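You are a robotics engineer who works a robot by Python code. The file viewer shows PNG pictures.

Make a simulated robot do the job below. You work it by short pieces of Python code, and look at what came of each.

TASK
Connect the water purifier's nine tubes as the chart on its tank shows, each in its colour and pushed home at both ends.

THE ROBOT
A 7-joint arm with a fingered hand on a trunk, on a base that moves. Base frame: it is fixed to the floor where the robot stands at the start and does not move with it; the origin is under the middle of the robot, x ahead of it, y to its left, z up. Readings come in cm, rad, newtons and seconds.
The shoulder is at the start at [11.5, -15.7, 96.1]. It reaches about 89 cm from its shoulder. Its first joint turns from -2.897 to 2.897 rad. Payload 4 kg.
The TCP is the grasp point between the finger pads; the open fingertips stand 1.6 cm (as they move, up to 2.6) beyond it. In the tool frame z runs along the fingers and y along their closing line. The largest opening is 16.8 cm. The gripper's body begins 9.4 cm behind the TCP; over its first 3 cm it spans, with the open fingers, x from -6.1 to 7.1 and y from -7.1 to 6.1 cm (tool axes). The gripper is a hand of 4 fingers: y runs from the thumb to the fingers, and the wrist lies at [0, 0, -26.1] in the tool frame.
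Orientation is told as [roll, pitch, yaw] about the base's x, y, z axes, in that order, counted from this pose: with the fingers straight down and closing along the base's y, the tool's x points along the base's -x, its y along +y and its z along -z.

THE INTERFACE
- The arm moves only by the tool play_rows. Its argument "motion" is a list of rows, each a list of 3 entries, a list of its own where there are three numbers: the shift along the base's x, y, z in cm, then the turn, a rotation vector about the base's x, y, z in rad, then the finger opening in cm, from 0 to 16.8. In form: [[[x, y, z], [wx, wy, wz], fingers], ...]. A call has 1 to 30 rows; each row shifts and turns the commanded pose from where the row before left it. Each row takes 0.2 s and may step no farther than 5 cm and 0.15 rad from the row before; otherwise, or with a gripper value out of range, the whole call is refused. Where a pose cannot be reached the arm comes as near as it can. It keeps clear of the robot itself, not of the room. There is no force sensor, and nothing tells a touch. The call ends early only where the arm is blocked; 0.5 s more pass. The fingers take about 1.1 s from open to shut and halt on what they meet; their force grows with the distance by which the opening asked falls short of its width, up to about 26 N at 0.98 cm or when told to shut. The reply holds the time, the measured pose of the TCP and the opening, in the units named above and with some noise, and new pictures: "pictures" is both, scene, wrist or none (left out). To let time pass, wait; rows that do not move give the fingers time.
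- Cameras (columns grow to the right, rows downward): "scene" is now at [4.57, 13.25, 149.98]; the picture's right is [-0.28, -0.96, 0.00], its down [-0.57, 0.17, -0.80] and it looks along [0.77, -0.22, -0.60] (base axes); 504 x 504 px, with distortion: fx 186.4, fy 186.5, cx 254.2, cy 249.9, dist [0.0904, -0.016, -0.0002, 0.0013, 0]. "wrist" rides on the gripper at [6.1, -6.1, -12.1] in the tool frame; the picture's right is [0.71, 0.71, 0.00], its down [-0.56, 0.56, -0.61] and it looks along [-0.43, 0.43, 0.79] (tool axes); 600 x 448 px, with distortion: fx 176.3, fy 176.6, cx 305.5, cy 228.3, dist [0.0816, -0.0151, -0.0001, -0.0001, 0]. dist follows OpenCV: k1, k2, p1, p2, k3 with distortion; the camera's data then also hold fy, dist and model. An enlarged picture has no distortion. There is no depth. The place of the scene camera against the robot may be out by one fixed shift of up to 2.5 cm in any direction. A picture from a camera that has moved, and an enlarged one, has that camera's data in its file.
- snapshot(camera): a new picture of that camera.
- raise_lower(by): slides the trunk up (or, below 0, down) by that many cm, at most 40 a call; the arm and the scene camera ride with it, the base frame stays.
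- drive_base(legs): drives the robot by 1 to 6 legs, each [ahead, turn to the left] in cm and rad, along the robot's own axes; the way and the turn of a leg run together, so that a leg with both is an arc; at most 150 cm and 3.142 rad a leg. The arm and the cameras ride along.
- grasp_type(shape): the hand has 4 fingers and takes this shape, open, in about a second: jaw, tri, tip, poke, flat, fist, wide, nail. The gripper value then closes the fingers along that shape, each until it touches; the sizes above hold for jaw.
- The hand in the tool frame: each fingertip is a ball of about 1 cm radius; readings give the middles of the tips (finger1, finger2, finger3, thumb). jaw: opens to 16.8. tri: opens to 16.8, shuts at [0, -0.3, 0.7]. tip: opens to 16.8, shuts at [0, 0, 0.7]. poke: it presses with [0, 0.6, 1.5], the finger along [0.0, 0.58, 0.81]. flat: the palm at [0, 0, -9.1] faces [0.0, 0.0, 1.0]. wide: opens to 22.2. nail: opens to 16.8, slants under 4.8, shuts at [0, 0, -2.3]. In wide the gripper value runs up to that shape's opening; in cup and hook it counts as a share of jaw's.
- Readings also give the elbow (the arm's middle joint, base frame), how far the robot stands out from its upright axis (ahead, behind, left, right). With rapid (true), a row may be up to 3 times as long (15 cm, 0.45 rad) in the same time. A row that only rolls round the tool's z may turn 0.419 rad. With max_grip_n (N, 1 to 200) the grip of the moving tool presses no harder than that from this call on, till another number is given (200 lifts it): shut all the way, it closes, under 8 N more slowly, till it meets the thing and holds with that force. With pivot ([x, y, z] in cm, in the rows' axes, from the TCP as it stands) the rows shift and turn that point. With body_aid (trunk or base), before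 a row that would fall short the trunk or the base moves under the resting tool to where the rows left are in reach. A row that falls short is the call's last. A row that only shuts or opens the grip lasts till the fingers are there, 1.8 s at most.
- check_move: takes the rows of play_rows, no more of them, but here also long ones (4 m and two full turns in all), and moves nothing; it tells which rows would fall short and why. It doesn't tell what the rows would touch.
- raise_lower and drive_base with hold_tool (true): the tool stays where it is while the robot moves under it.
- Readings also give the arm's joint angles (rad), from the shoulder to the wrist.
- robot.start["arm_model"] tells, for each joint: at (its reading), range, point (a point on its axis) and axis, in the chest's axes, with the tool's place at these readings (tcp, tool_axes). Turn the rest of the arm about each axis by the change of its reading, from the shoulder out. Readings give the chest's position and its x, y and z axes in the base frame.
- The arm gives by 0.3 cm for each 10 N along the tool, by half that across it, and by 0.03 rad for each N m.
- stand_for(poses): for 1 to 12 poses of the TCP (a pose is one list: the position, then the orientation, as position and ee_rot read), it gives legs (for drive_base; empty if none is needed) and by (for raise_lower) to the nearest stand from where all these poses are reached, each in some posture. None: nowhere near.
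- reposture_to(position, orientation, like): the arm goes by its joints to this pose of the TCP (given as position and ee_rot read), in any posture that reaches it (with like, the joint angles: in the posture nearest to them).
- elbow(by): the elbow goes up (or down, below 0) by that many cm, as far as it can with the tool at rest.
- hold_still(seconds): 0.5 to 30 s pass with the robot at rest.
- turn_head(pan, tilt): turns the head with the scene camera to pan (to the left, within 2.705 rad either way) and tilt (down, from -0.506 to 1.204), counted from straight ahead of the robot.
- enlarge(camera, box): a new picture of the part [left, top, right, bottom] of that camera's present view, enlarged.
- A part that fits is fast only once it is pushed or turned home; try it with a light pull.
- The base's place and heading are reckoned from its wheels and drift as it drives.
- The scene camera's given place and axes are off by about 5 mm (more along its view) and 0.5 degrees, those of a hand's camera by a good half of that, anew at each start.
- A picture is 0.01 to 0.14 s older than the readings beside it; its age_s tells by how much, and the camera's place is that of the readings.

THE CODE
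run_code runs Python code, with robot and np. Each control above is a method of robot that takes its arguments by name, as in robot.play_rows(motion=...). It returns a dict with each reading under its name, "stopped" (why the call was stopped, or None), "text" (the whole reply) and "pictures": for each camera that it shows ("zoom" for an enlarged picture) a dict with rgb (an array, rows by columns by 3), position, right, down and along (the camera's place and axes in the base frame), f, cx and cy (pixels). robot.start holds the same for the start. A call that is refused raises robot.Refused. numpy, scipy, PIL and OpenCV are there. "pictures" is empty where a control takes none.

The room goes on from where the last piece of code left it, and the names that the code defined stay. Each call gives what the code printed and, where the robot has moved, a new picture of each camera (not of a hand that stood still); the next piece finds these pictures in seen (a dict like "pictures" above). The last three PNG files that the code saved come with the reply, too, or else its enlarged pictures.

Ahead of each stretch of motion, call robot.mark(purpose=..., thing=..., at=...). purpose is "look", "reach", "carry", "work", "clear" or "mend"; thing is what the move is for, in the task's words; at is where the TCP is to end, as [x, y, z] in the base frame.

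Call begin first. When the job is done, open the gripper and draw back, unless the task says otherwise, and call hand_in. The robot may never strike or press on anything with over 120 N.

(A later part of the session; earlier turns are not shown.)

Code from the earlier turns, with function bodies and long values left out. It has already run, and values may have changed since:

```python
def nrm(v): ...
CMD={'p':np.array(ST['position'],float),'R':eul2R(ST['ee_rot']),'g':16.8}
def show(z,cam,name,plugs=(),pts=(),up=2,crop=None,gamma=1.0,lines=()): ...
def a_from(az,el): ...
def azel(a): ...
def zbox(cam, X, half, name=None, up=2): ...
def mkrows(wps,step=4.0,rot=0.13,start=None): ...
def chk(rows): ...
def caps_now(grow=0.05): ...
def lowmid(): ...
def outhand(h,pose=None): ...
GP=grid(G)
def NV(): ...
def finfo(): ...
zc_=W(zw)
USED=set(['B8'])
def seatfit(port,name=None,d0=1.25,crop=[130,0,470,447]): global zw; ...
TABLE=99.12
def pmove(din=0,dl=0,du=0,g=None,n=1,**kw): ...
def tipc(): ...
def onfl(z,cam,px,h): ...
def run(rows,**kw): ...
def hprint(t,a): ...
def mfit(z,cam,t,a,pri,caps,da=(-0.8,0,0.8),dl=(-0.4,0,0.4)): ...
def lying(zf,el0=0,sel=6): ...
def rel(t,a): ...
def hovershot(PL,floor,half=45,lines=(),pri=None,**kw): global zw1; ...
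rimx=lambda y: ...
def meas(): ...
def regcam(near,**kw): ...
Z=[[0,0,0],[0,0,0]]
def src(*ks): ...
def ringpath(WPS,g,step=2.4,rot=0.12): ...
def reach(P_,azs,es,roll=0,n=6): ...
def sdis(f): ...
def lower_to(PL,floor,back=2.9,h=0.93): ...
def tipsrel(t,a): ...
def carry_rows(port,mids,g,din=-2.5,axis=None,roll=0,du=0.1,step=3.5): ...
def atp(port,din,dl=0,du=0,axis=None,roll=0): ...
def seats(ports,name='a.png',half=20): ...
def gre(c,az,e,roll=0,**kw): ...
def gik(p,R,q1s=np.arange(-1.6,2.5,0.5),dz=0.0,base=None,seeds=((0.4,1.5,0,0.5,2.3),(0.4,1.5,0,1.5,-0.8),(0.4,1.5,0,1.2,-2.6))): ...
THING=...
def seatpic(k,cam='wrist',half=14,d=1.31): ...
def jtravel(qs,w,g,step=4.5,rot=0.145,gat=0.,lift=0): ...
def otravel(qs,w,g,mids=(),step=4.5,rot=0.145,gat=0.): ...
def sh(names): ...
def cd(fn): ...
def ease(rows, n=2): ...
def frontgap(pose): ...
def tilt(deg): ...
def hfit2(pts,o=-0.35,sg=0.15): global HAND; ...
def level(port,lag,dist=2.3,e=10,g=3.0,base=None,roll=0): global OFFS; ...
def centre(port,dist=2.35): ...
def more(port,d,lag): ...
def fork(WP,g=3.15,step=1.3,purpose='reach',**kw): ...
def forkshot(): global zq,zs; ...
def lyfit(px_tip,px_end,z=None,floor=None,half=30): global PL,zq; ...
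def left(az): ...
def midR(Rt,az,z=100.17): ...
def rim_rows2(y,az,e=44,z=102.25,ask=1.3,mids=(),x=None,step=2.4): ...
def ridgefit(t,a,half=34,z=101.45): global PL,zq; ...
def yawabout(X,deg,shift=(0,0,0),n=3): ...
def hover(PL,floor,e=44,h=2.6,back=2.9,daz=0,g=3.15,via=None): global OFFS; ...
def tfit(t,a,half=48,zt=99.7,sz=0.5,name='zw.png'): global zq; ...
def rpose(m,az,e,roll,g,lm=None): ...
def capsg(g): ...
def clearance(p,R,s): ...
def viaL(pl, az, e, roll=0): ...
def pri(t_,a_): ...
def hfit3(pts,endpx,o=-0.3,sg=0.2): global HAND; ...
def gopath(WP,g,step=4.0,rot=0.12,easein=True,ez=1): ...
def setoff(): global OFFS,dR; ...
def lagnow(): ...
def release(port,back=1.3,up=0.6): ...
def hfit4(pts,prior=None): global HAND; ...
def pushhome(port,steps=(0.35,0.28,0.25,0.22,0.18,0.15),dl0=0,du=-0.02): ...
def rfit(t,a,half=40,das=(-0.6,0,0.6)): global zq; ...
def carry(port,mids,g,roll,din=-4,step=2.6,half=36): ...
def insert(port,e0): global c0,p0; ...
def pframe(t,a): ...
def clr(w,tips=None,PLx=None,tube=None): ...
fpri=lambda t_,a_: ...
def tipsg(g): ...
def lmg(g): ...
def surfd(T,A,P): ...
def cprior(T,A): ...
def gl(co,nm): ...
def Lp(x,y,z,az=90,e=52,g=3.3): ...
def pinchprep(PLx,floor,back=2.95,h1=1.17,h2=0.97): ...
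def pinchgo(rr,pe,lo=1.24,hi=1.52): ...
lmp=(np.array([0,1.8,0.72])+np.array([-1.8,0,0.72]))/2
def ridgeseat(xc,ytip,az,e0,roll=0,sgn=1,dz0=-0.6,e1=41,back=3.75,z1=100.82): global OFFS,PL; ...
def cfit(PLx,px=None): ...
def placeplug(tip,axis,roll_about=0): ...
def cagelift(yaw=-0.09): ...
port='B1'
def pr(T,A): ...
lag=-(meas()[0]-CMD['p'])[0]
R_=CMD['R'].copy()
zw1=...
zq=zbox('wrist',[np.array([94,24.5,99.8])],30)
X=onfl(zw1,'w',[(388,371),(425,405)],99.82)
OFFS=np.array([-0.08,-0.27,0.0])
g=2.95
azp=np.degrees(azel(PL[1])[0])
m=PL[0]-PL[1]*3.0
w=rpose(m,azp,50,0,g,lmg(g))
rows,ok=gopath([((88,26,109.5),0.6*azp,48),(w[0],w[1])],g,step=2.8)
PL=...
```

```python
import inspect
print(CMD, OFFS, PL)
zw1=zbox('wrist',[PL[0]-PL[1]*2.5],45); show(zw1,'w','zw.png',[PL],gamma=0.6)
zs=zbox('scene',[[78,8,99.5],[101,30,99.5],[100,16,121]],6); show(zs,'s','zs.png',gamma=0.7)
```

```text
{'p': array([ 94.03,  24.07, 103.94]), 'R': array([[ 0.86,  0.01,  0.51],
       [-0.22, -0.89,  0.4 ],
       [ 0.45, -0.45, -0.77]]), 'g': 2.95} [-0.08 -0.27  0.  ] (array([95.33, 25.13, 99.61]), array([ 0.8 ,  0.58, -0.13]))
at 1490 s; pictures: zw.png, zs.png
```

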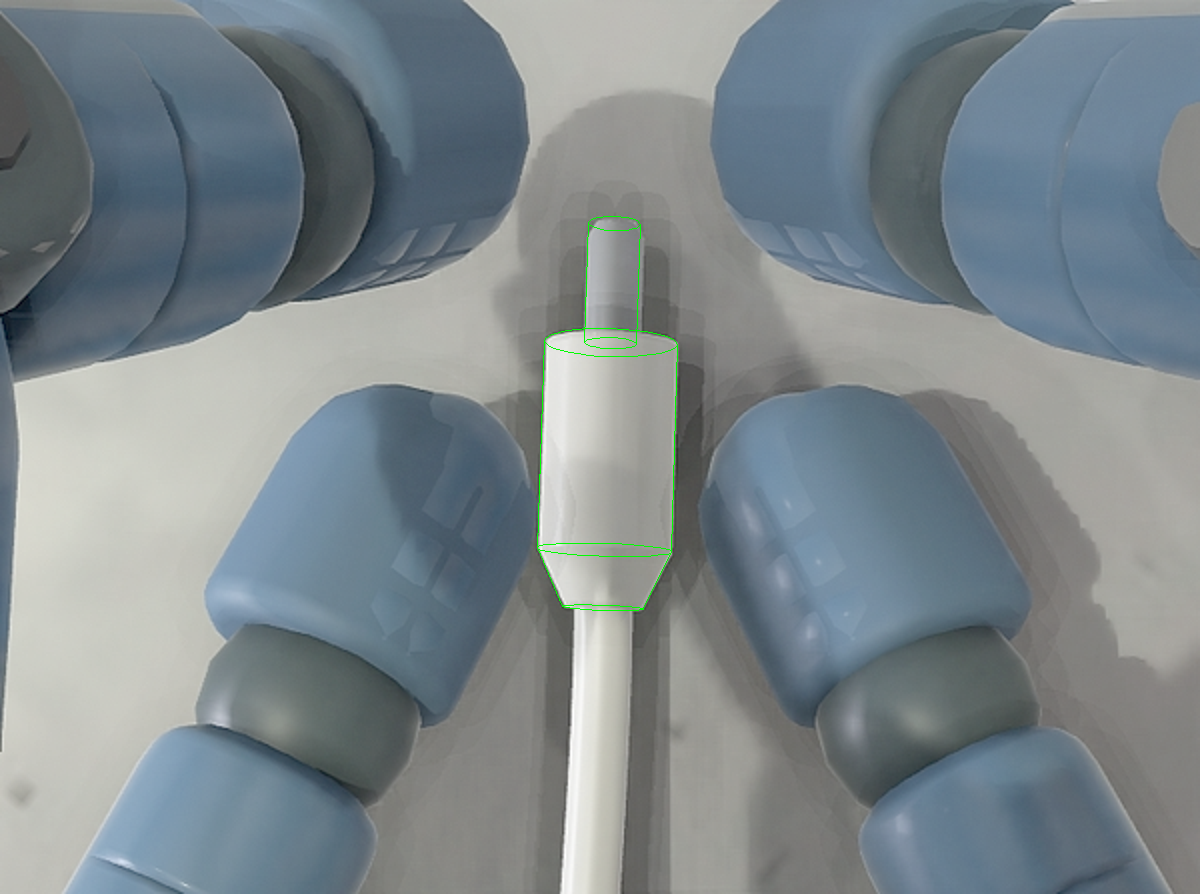

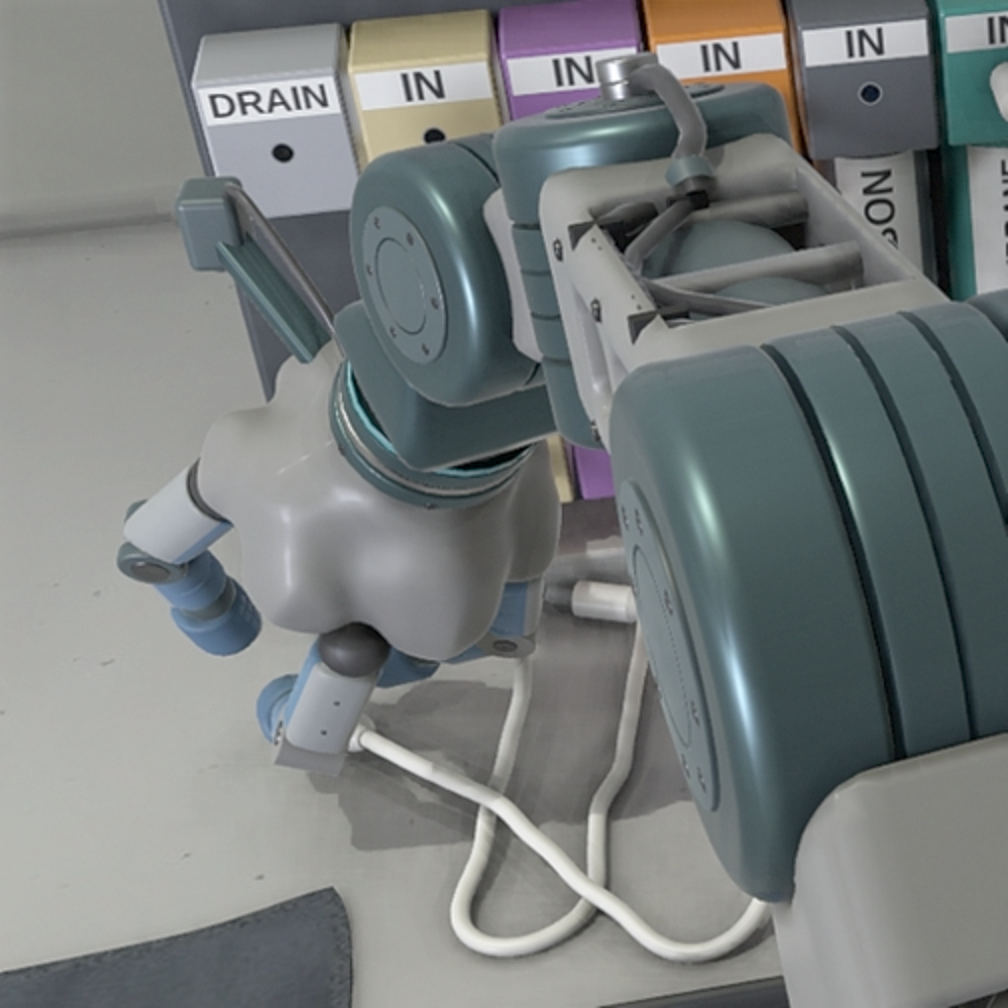

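```python
THING='white tube'
t,a=PL
ah=nrm(a*[1,1,0]); m=t-ah*3.1; m[2]=99.97
robot.mark(purpose='reach',thing=THING,at=(CMD['p']+m-lowmid()).tolist())
print('free',(meas()[0]-CMD['p']).round(2))
lower_to(PL,TABLE,back=3.1,h=0.8)
finfo()
zw1=zbox('wrist',[t-a*2.5],40); show(zw1,'w','zw.png',[PL],gamma=0.6)
```

```text
free [-0.2  -0.07 -0.23]
down [ 93.01  23.33 100.08] [ 2.97 -0.1   0.09] [ 0.01 -0.14 -0.07]
g 2.95 tips(u,w,z): cam side [ 1.73 -1.7   0.71] [1.69 1.69 0.73] far side [-1.68 -1.64  0.74] [-1.77  1.8   0.71] z world [102.31 100.11 100.05 102.26]
at 1491 s; pictures: scene, wrist, zw.png
```

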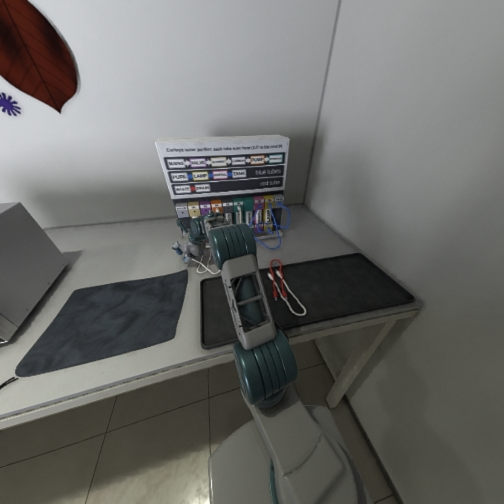

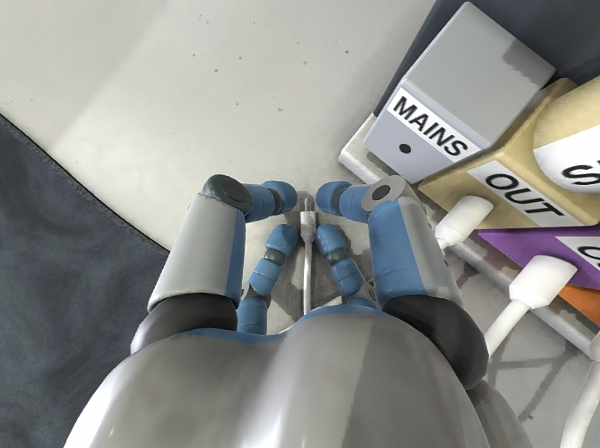

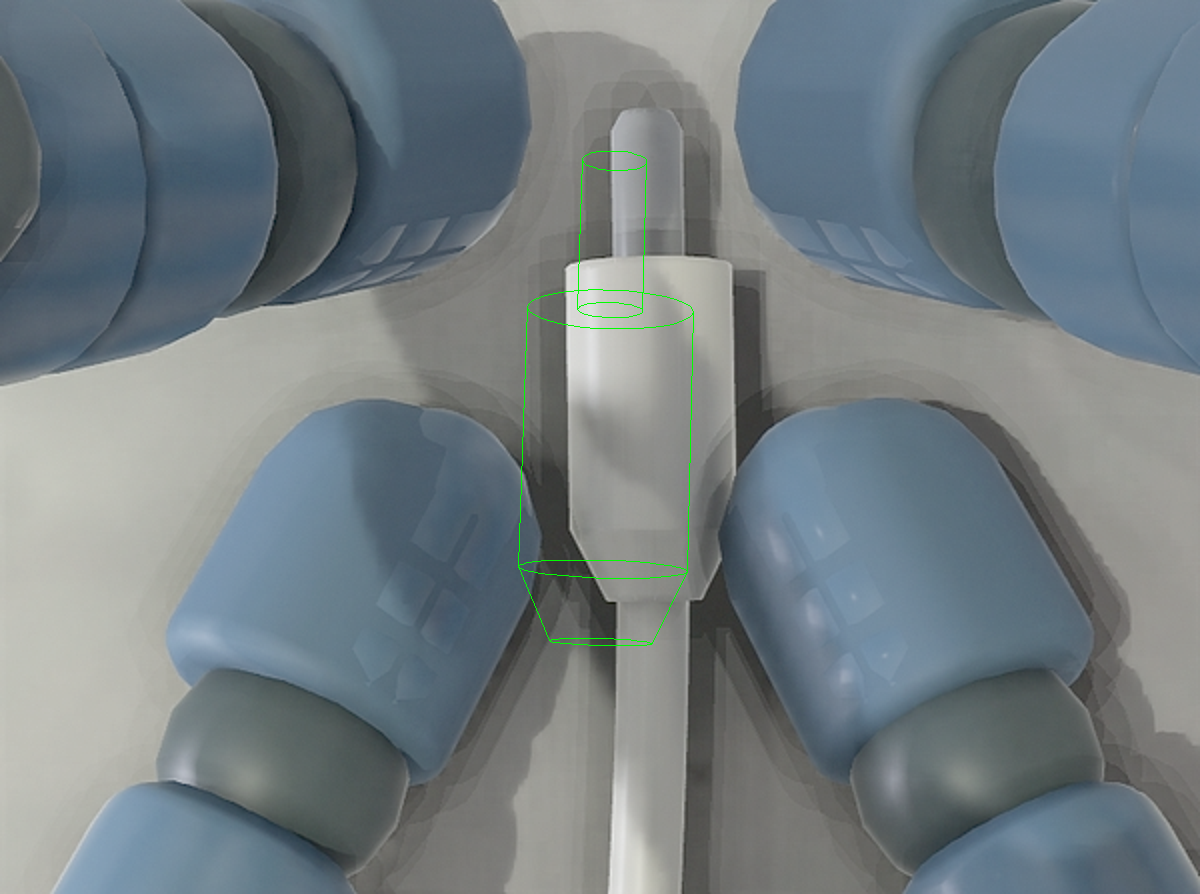

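```python
t,a=PL; l=nrm(np.cross([0,0,1],a))
PL=hovershot((t+a*0.35-l*0.33,a),TABLE,half=40,pri=lying(TABLE,-5,8))
print(PL)
t,a=PL; ah=nrm(a*[1,1,0]); m=t-ah*3.1; m[2]=99.9; d=m-lowmid(); print(d)
run([[d.tolist(),[0,0,0],2.95]],max_grip_n=8,quiet=True); print(lowmid(),(meas()[0]-CMD['p']).round(2),rel(*PL)); finfo()
zw1=zbox('wrist',[t-a*2.5],40); show(zw1,'w','zw2.png',[PL],gamma=0.6)
```

```text
fit tip [95.78 25.15 99.82] az,el [38.4 -1.6] n [69] med 0.45 sd [0.01 0.01 0.05] [0.22 0.82] {}
score 58.5
back,left,up [3.31 0.29 0.17]
(array([95.78, 25.15, 99.82]), array([ 0.78,  0.62, -0.03]))
[ 0.34 -0.11 -0.18]
[93.25 23.2  99.99] [-0.06 -0.11 -0.07] [3.19 0.05 0.08]
g 2.95 tips(u,w,z): cam side [ 1.73 -1.7   0.71] [1.69 1.69 0.73] far side [-1.78 -1.6   0.62] [-1.64  1.71  0.62] z world [102.13  99.95 100.03 102.08]
at 1492 s; pictures: scene, wrist, zw.png, zw2.png
```

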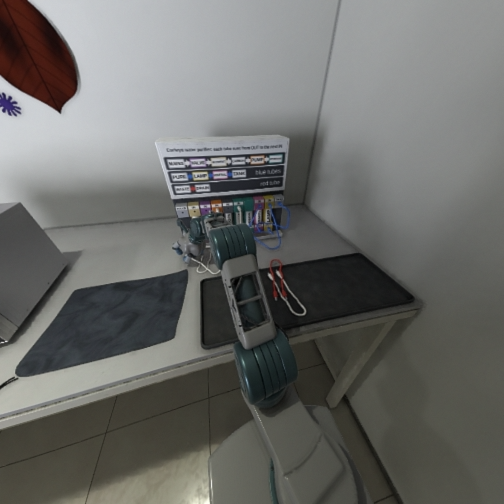

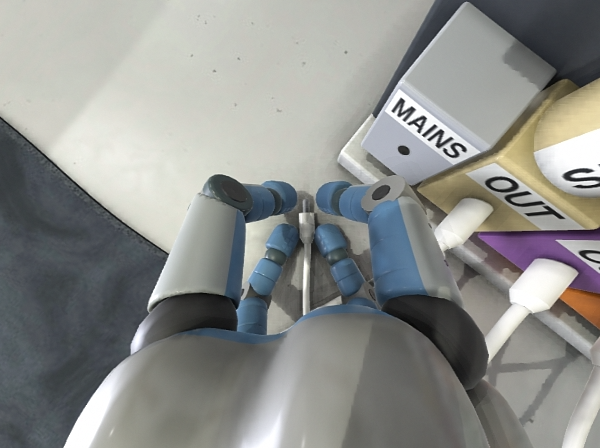

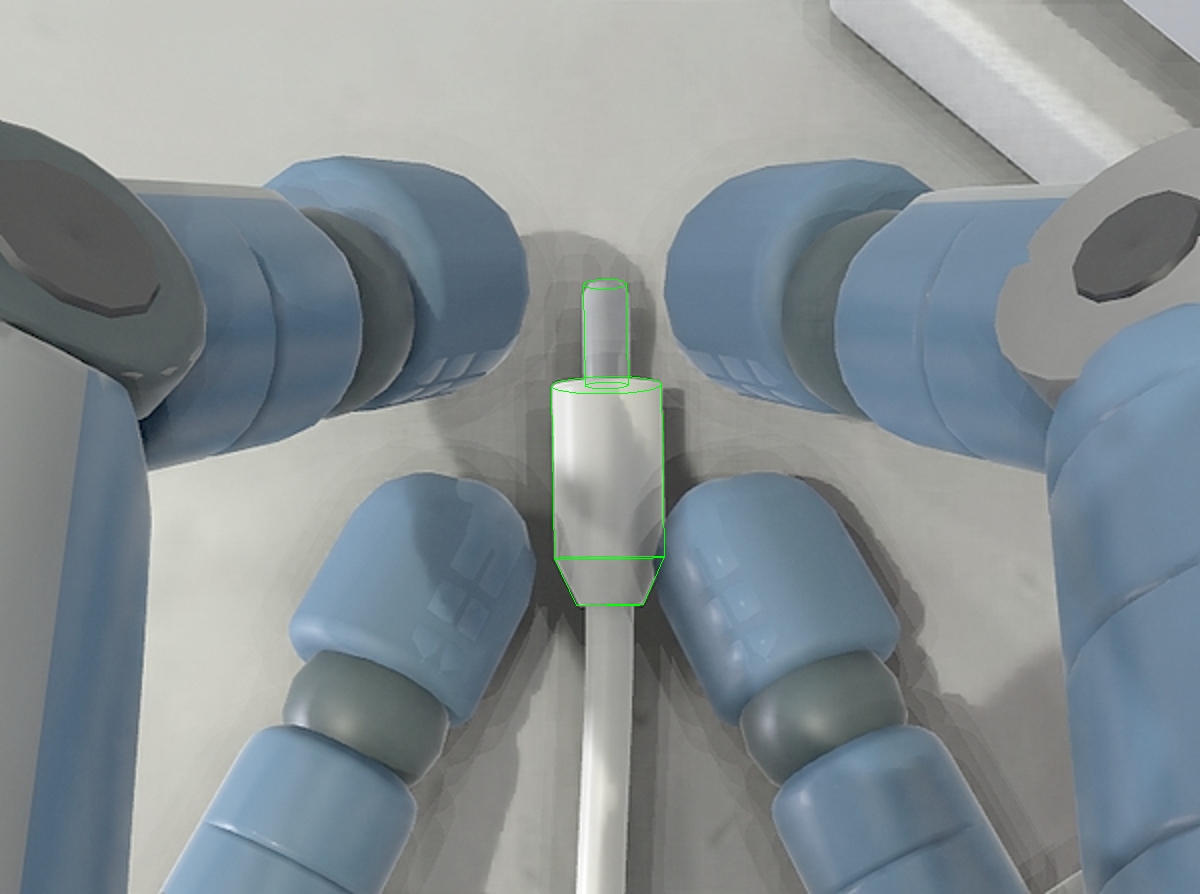

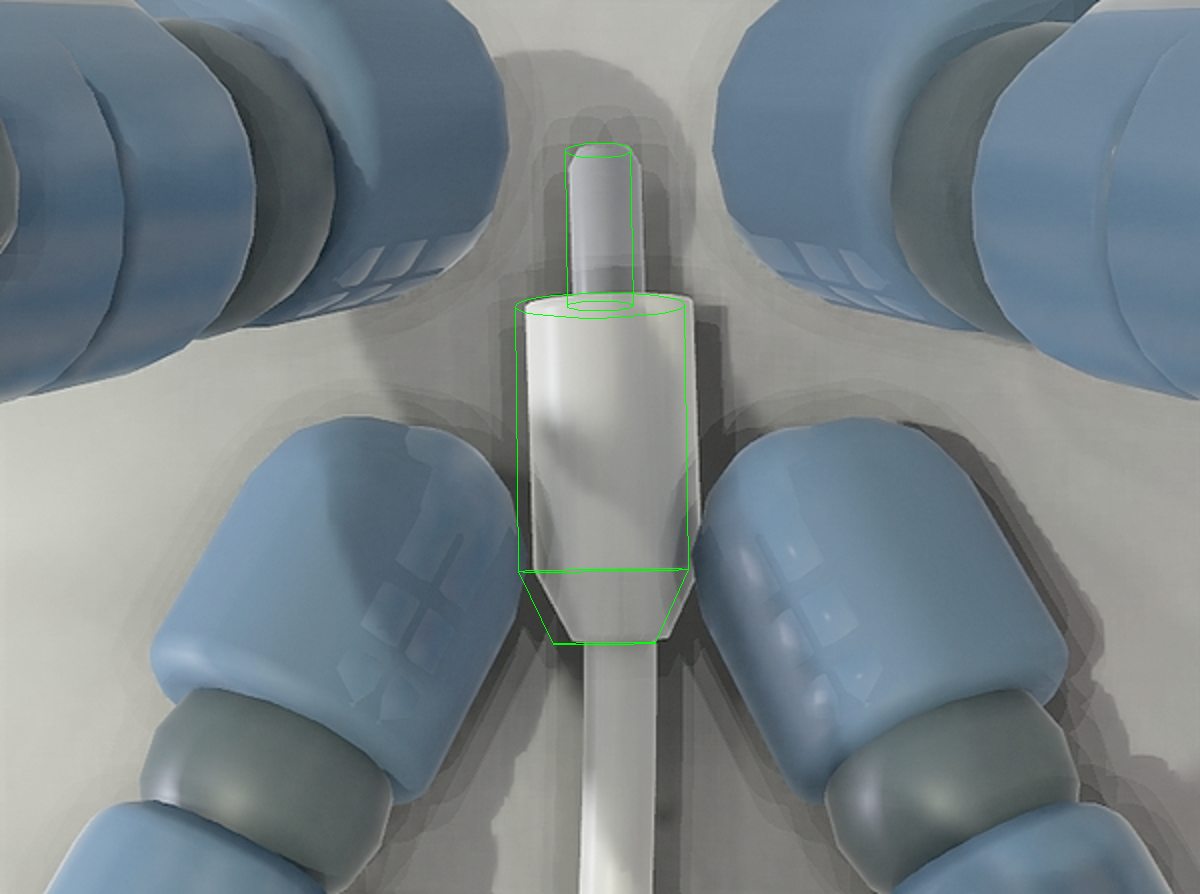

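```python
run([Z+[2.35]],max_grip_n=8,quiet=True); finfo()
run([[[0.04,0.03,-0.2],[0,0,0],2.35]],max_grip_n=8,quiet=True); finfo(); print(lowmid(),rel(*PL),(meas()[0]-CMD['p']).round(2))
OFFS=np.array([-0.08,-0.15,-0.15])
w1=rpose((88.5,22.0,102.6),55,50,0,1.3,lmp); w2=rpose((81,18.2,102.9),80,49,-3,1.3,lmp); w3=rpose((75.6,15.3,103.1),100,47,-6,1.3,lmp)
WP=[(CMD['p']+[0,0,2.2],CMD['R']),(w1[0],w1[1]),(w2[0],w2[1]),(w3[0],w3[1])]
rr,ok=gopath(WP,1.3,step=1.7,rot=0.1); print(ok,len(rr))
zw1=zbox('wrist',[lowmid()],38); show(zw1,'w','zw.png',[PL],gamma=0.6)
```

```text
g 2.35 tips(u,w,z): cam side [ 1.29 -1.37  0.56] [1.38 1.35 0.6 ] far side [-1.45 -1.49  0.73] [-1.51  1.53  0.73] z world [101.88 100.    99.95 101.9 ]
g 2.33 tips(u,w,z): cam side [ 1.5  -1.56  0.7 ] [1.51 1.41 0.62] far side [-1.45 -1.49  0.73] [-1.51  1.53  0.73] z world [101.95 100.03  99.98 102.  ]
[ 93.49  23.17 100.01] [ 3.03 -0.13  0.1 ] [-0.08 -0.3   0.08]
17 rows: every row is in reach
True 17
at 1493 s; pictures: scene, wrist, zw.png
```

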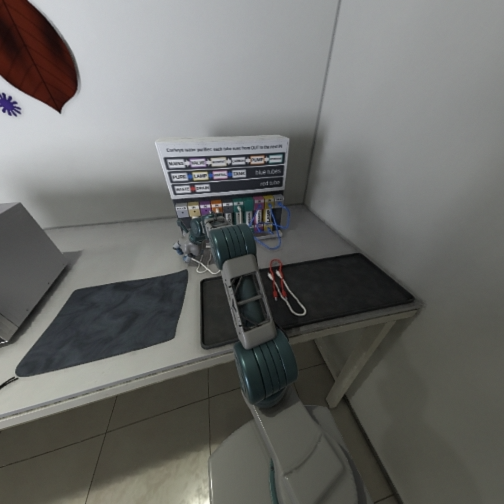

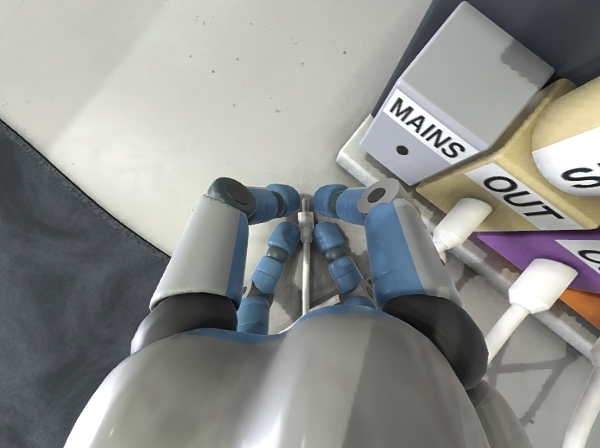

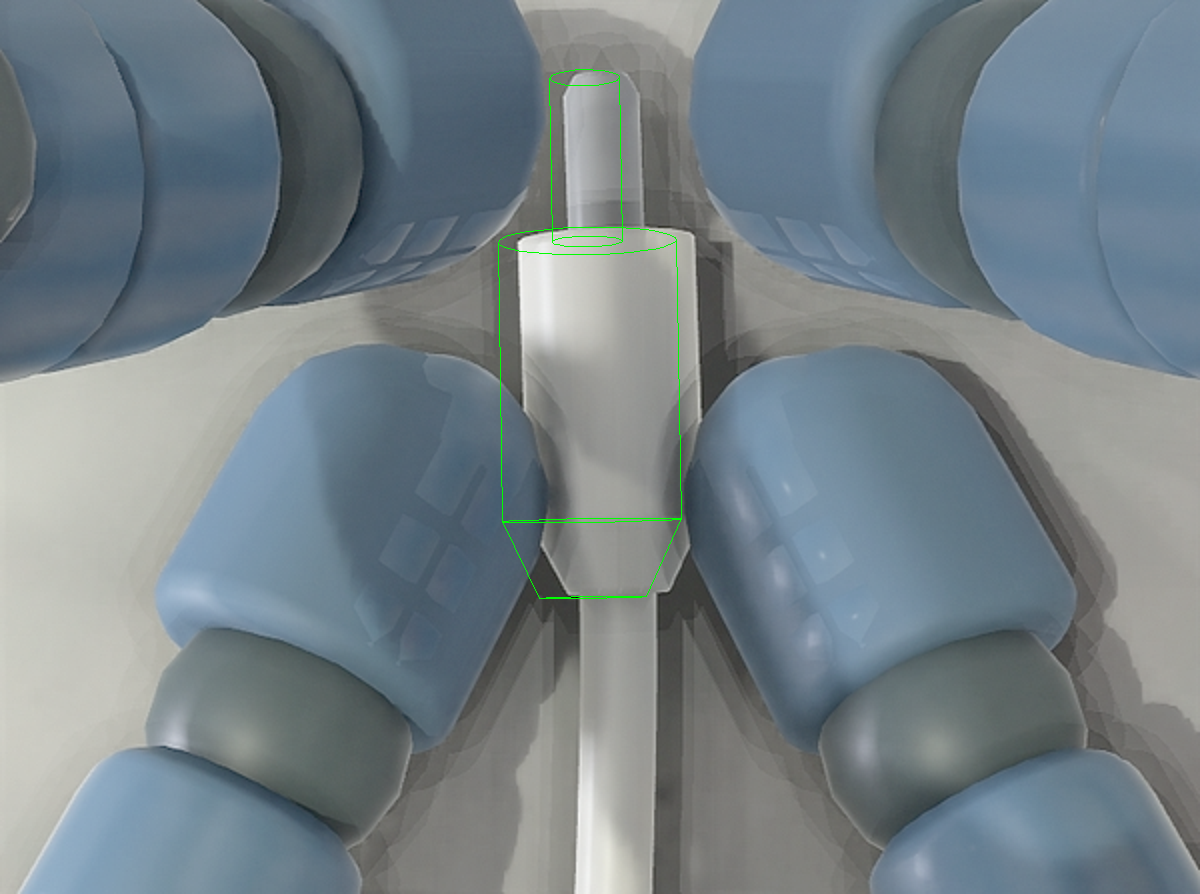

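```python
robot.mark(purpose='carry',thing=THING,at=w3[0].tolist())
run([Z+[1.3]]*2+rr,max_grip_n=8); finfo(); print(lowmid(),(meas()[0]-CMD['p']).round(2))
zw1=zbox('wrist',[lowmid()],45); show(zw1,'w','zw.png',gamma=0.6)
```

```text
t 1498.3 stop None cmd [ 75.46  15.86 104.64] read-cmd [-0.11 -0.27 -0.02] g 1.31 q [ 0.1   0.11  0.57  1.47 -1.32  0.82  1.51]
   err [ 0.1  -0.15 -0.18] [-0.  0. -0.]
g 1.31 tips(u,w,z): cam side [ 1.07 -1.12  0.64] [1.16 1.2  0.77] far side [-1.27 -1.28  0.58] [-1.27  1.29  0.67] z world [104.83 103.31 102.98 104.56]
[ 75.77  15.24 103.14] [ 0.1  -0.14 -0.18]
at 1498 s; pictures: scene, wrist, zw.png
```

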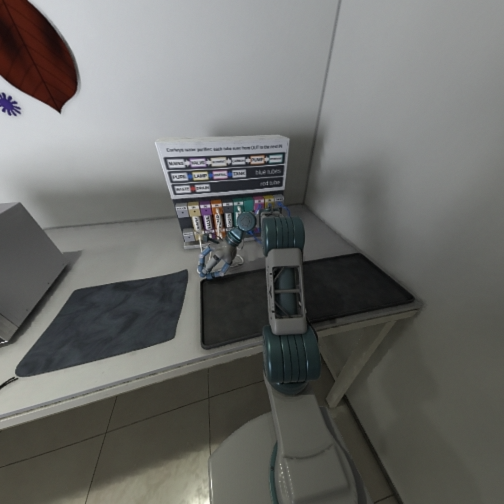

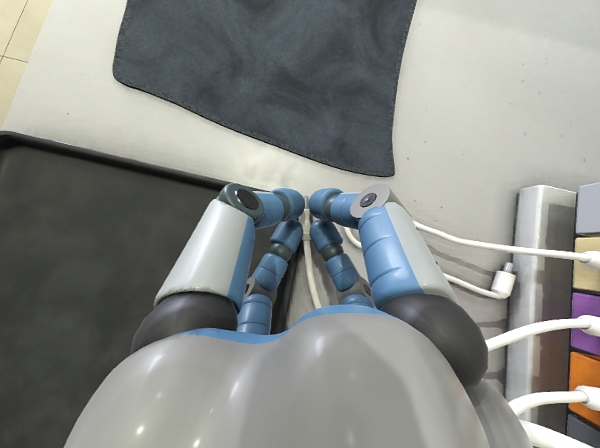

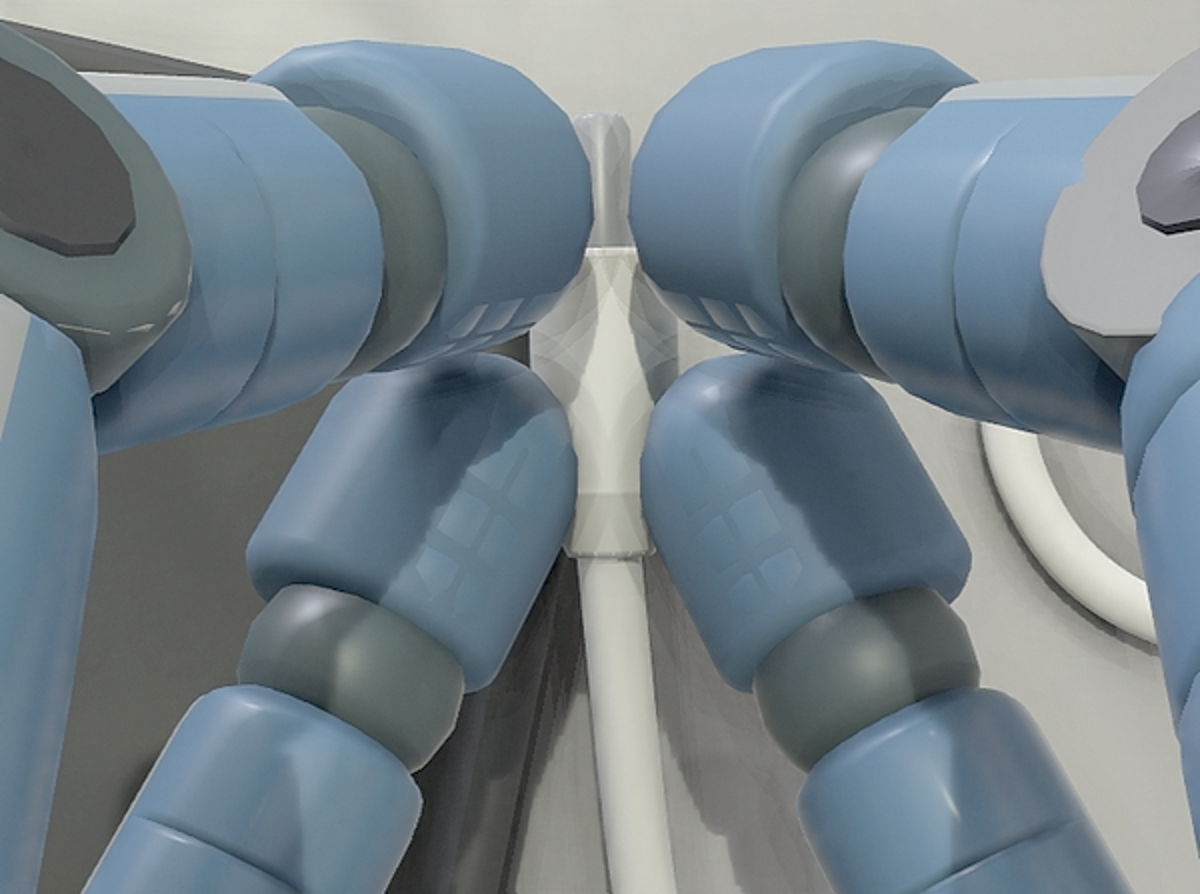

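```python
lm_=lowmid()
X=onfl(zw1,'w',[(603,113,lm_[2]-0.25),(610,555,lm_[2]-0.15)],103); t0,a0=X[0],nrm(X[0]-X[1]); print(X,np.linalg.norm(X[0]-X[1]))
t,a=mfit(zw1,'w',t0,a0,lambda t_,a_:[((t_-3.0*a_)[2]-(lm_[2]-0.18))/0.08],caps_now(-0.03),da=(0,),dl=(0,))
print(t,np.degrees(azel(a)),rel(t,a)); HAND=hprint(t,a); show(zw1,'w','zw.png',[(t,a)],gamma=0.6)
print([ (y,round(rimx(y),2)) for y in (10,12,14,15,16,17)])
zs=zbox('scene',[[70,0,99.5],[101,24,99.5]],6); show(zs,'s','zs.png',gamma=0.7)
```

```text
[[ 75.24  18.45 102.89]
 [ 76.    14.37 102.99]] 4.155354130548483
fit tip [ 75.22  18.35 102.99] az,el [101.1   1.2] n [19] med 0.45 sd [0.01 0.02 0.07] [0.3  0.82] {}
score 13.2
[ 75.22  18.35 102.99] [101.1    1.21] [3.15 0.05 0.22]
back 3.15 left 0.05 up 0.22 tip uwz [0.94 0.04 2.88] theta 48.4 lat 1.2
[(10, 75.12), (12, 75.17), (14, 75.23), (15, 75.26), (16, 75.29), (17, 75.32)]
at 1498 s; pictures: zw.png, zs.png
```

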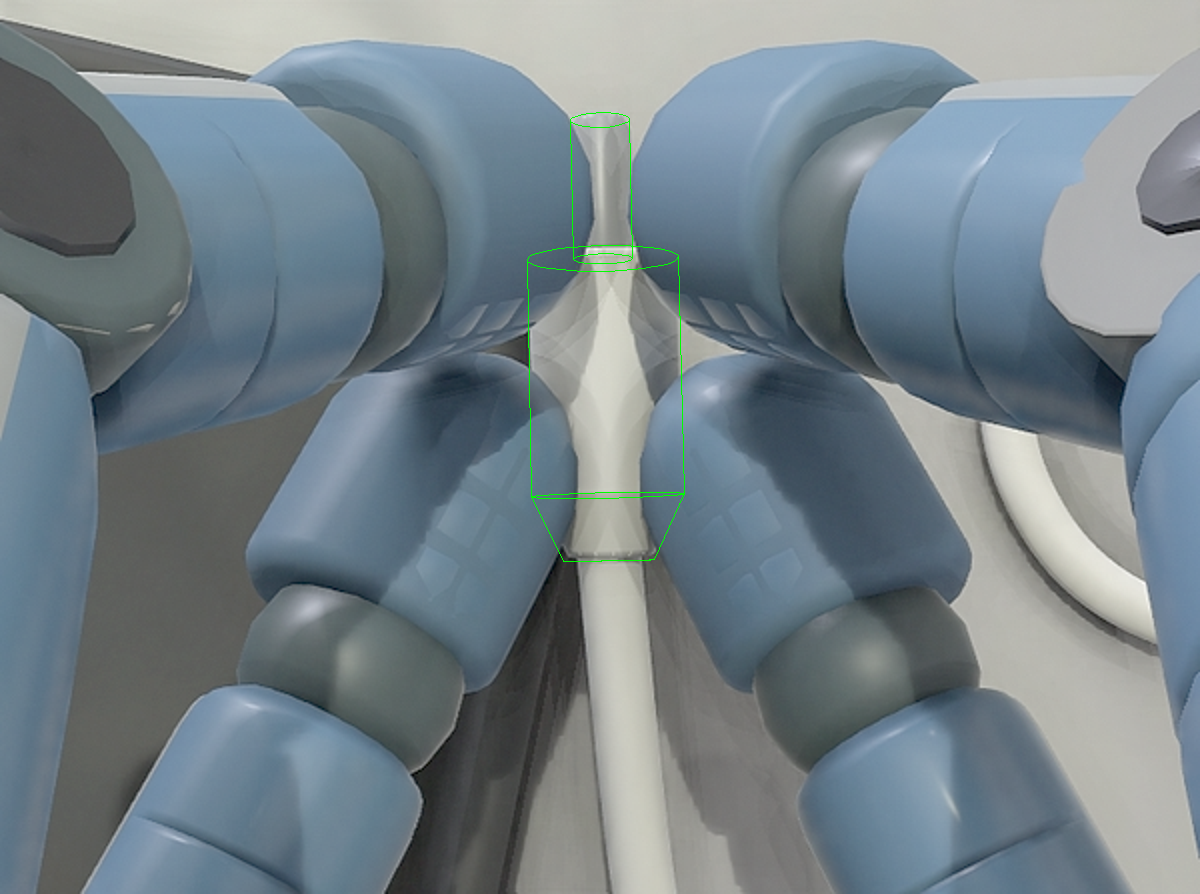

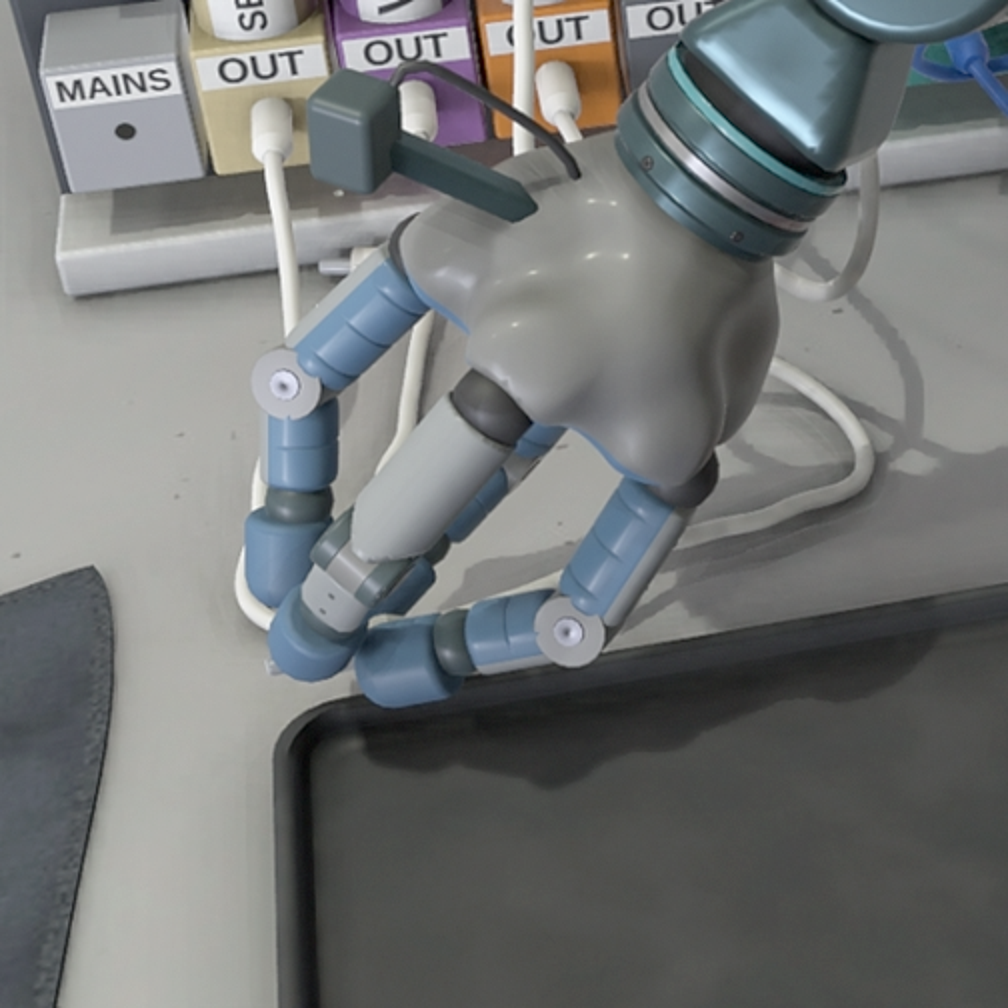

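```python
tip=np.array([74.05,18.42,101.12]); hg=np.array([75.27,14.5,101.52]); ax=nrm(tip-hg); print(np.degrees(azel(ax)))
pA,RA=placeplug(tip+[0,0,0.7],ax,-3); pB,RB=placeplug(tip,ax,-3)
print(clr((pB,RB)))
rows=mkrows([(pA,RA,1.3),(pB*0.7+pA*0.3,RB,1.3),(pB,RB,1.3)],step=0.9,rot=0.07); c=chk(rows)
if 'every row' in c['text']:
    robot.mark(purpose='carry',thing=THING,at=pB.tolist()); run(rows,max_grip_n=8); finfo(); print(lowmid(),outhand(HAND))
    PL=cfit(outhand(HAND))
```

```text
[107.29  -5.56]
{'TR': [1.52, 2.63], 'LR': [0.26, 1.86], 'LL': [0.68, 0.87], 'TL': [2.1, 2.22]}
5 rows: every row is in reach
t 1499.7 stop None cmd [ 74.45  16.14 103.06] read-cmd [-0.24 -0.35  0.2 ] g 1.31 q [ 0.07  0.09  0.49  1.57 -1.17  0.88  1.3 ]
   err [-0.25 -0.28  0.14] [ 0.   -0.01 -0.  ]
g 1.31 tips(u,w,z): cam side [ 1.07 -1.12  0.64] [1.16 1.2  0.77] far side [-1.12 -1.1   0.76] [-1.21  1.12  0.72] z world [103.49 102.12 101.74 103.07]
[ 74.53  15.44 101.93] (array([ 73.71,  18.29, 101.44]), array([-0.3 ,  0.95, -0.1 ]))
fit tip [ 73.71  18.38 101.36] az,el [107.6  -2. ] n [15] med 0.29 sd [0.01 0.02 0.08] [0.5  0.85] {}
score 12.1
tips back,left,up [[1.38, -0.81, 2.09], [3.04, -0.99, 0.65], [3.1, 1.2, 0.28], [1.2, 1.47, 1.67]] dist [2.24 1.19 1.23 2.23]
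[ 74.95  14.46 101.5 ] [3.07 0.1  0.46]
at 1500 s; pictures: scene, wrist, zw.png
```

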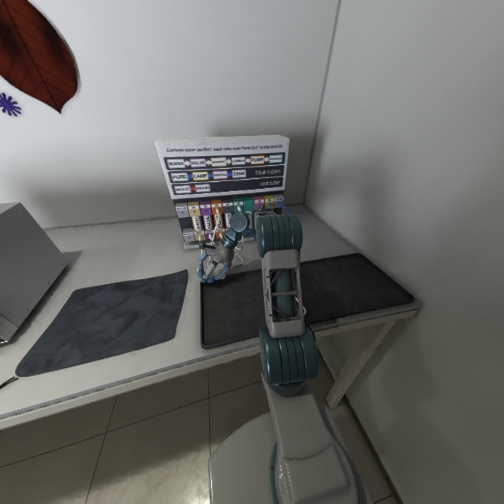

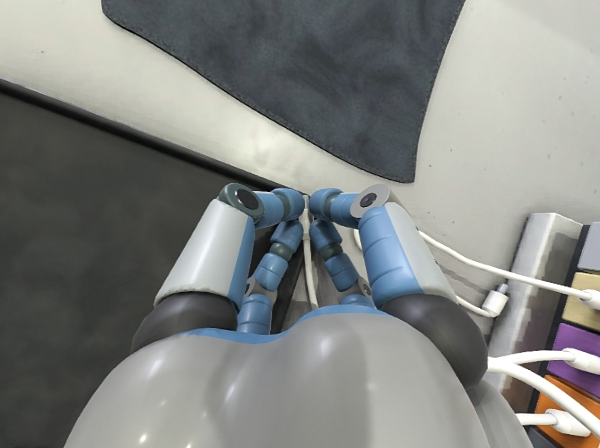

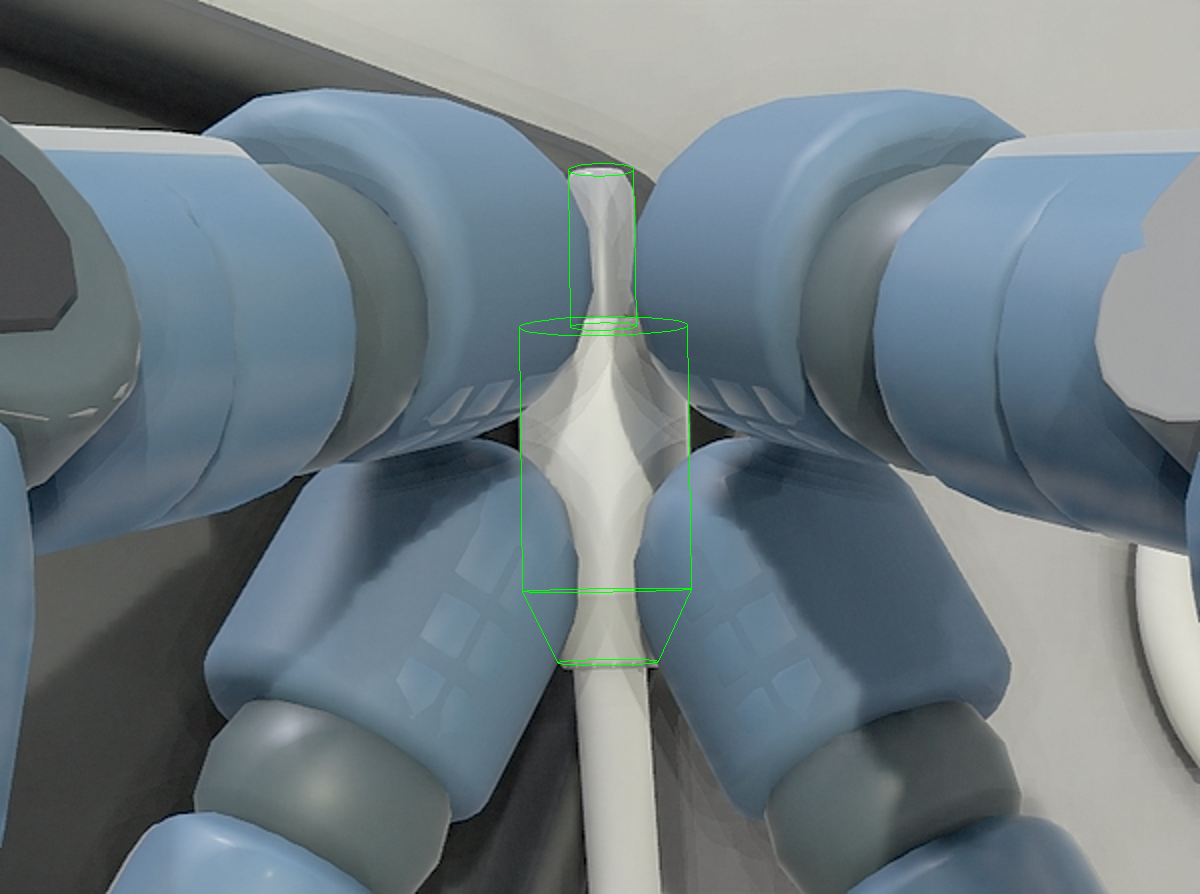

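```python
run([[[0.3,0.05,-0.05],[0,0,0],1.3],[[0.12,0.03,-0.2],[0,0,0],1.3]],max_grip_n=8,quiet=True); print(lowmid())
PL=cfit((PL[0]+[0.33,0.05,-0.1],PL[1]))
```

```text
[ 75.14  15.43 102.04]
fit tip [ 74.1   18.38 101.25] az,el [114.8  -3.9] n [15] med 1.11 sd [0.02 0.02 0.09] [0.44 1.2 ] {}
score 9.6
tips back,left,up [[1.59, -0.66, 2.08], [3.36, -0.87, 0.48], [2.96, 1.44, 0.68], [1.12, 1.58, 1.69]] dist [2.18 0.99 1.6  2.31]
[ 75.81  14.65 101.53] [3.16 0.29 0.58]
at 1501 s; pictures: scene, wrist, zw.png
```

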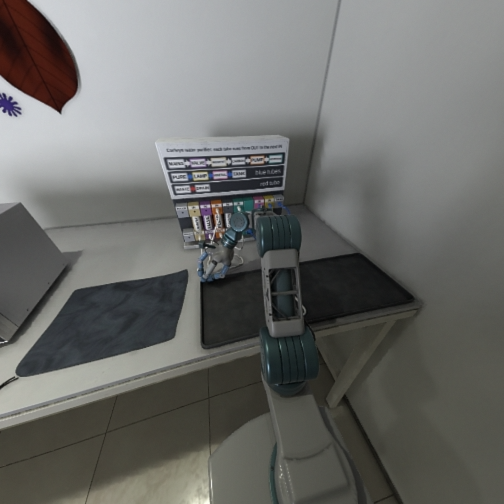

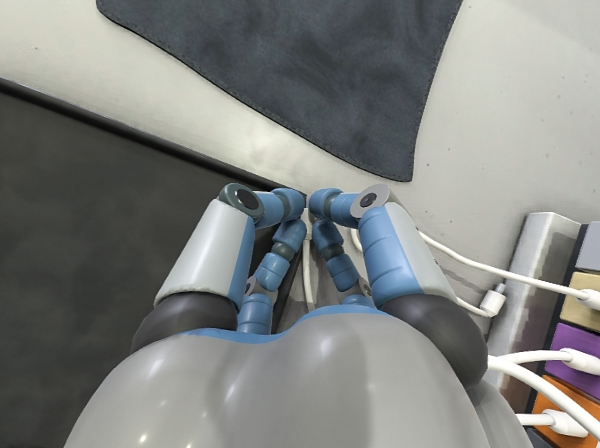

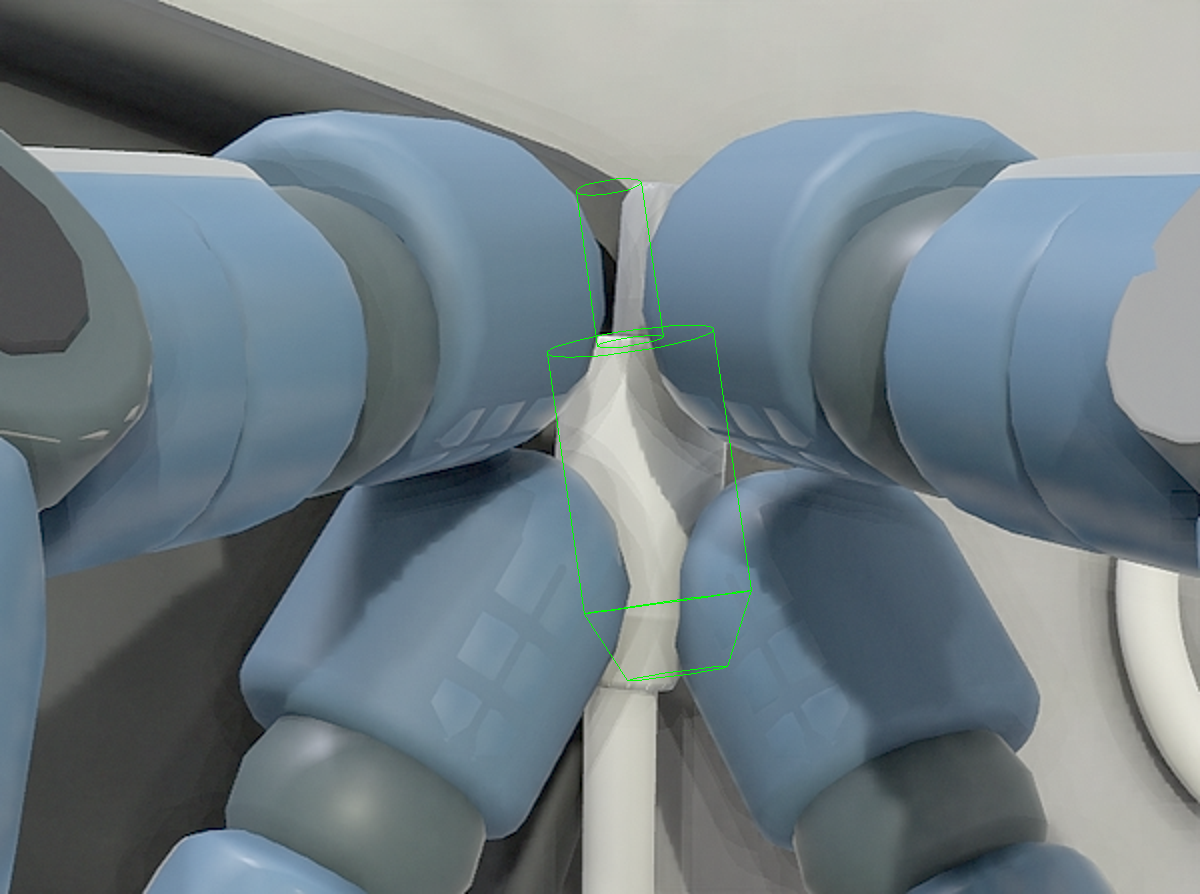

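```python
PL=cfit(PL,[(652,183,101.2),(622,688,101.5)]); finfo(); print((meas()[0]-CMD['p']).round(2))
```

```text
fit tip [ 74.75  18.53 101.87] az,el [100.9   6.1] n [19] med 0.33 sd [0.02 0.01 0.1 ] [0.44 0.85] {}
score 12.3
tips back,left,up [[1.11, -0.32, 1.69], [3.02, -0.97, 0.41], [3.15, 1.37, 0.59], [1.26, 1.96, 1.28]] dist [1.72 1.05 1.49 2.34]
[ 75.52  14.52 101.44] [3.09 0.2  0.5 ]
g 1.33 tips(u,w,z): cam side [ 1.07 -1.12  0.64] [1.16 1.2  0.77] far side [-1.3  -1.33  0.8 ] [-0.9   0.95  0.42] z world [103.43 101.96 102.13 103.01]
[-0.24 -0.39  0.33]
at 1501 s; pictures: zw.png
```

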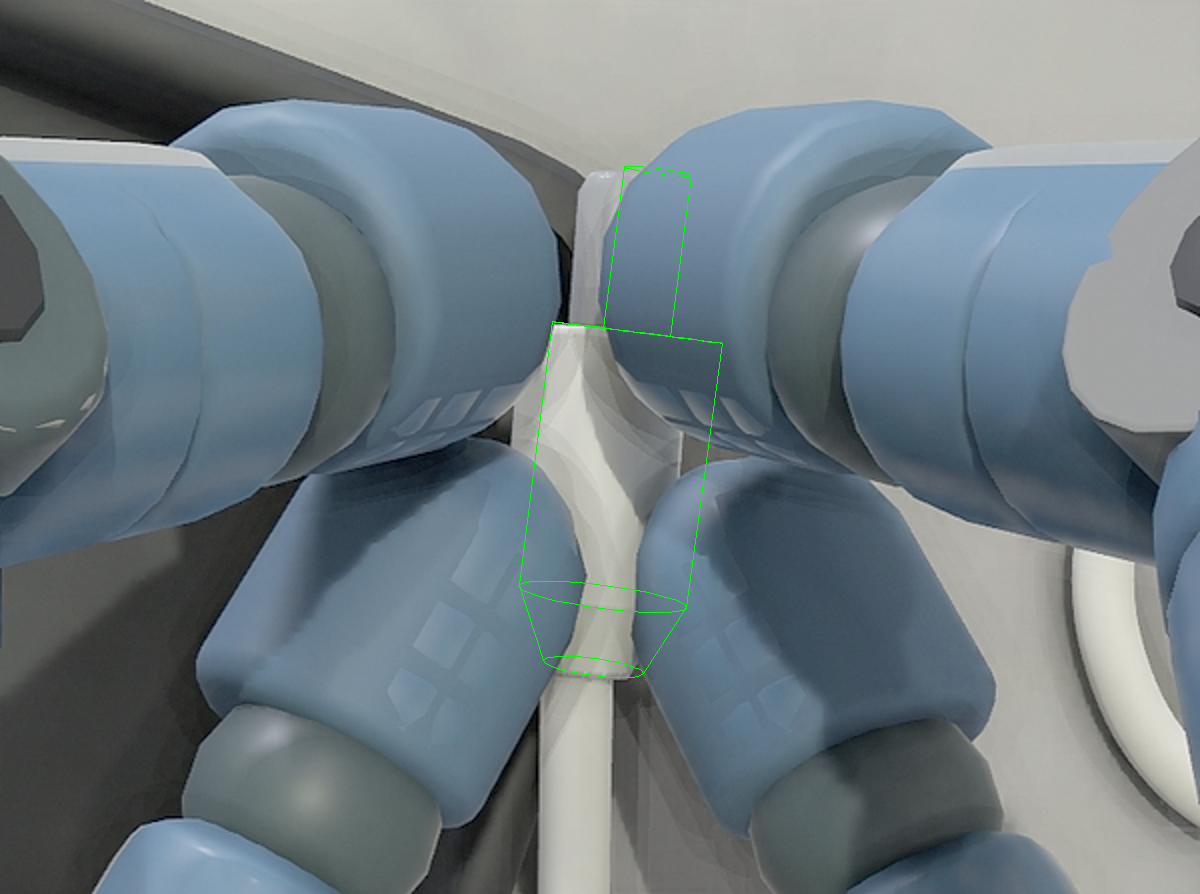

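```python
def cshot(PLx,half=40):
    global zc_
    zc_=zbox('wrist',[PLx[0]-PLx[1]*2.3],half); show(zc_,'w','zw.png',[PLx],gamma=0.6)
def cfit2(PLx=None,px=None,zb=101.5):
    if px is not None:
        X=onfl(zc_,'w',px,101); PLx=(X[0],nrm(X[0]-X[1])); print(X,np.linalg.norm(X[0]-X[1]))
    P_=mfit(zc_,'w',*PLx,lambda t_,a_:[((t_-3.3*a_)[2]-zb)/0.1],caps_now(-0.03),da=(0,),dl=(0,)); tipsrel(*P_); print(P_[0]-4.11*P_[1],rel(*P_))
    show(zc_,'w','zw.png',[P_],gamma=0.6); return P_
P0=(np.array([74.1,18.38,101.25]),a_from(np.radians(114.8),np.radians(-3.9)))
cshot(P0); PL=cfit2(px=[(606,172,101.2),(580,680,101.5)])
```

```text
[[ 74.43  18.53 101.2 ]
 [ 75.43  14.39 101.5 ]] 4.276895025679826
fit tip [ 74.45  18.47 101.48] az,el [102.7   0.3] n [20] med 0.39 sd [0.01 0.02 0.08] [0.44 0.82] {}
score 16.2
tips back,left,up [[1.28, -0.58, 1.96], [3.08, -1.17, 0.49], [3.15, 1.17, 0.67], [1.32, 1.71, 1.54]] dist [2.04 1.27 1.35 2.3 ]
[ 75.36  14.46 101.46] [3.12 0.   0.58]
at 1501 s; pictures: zw.png
```

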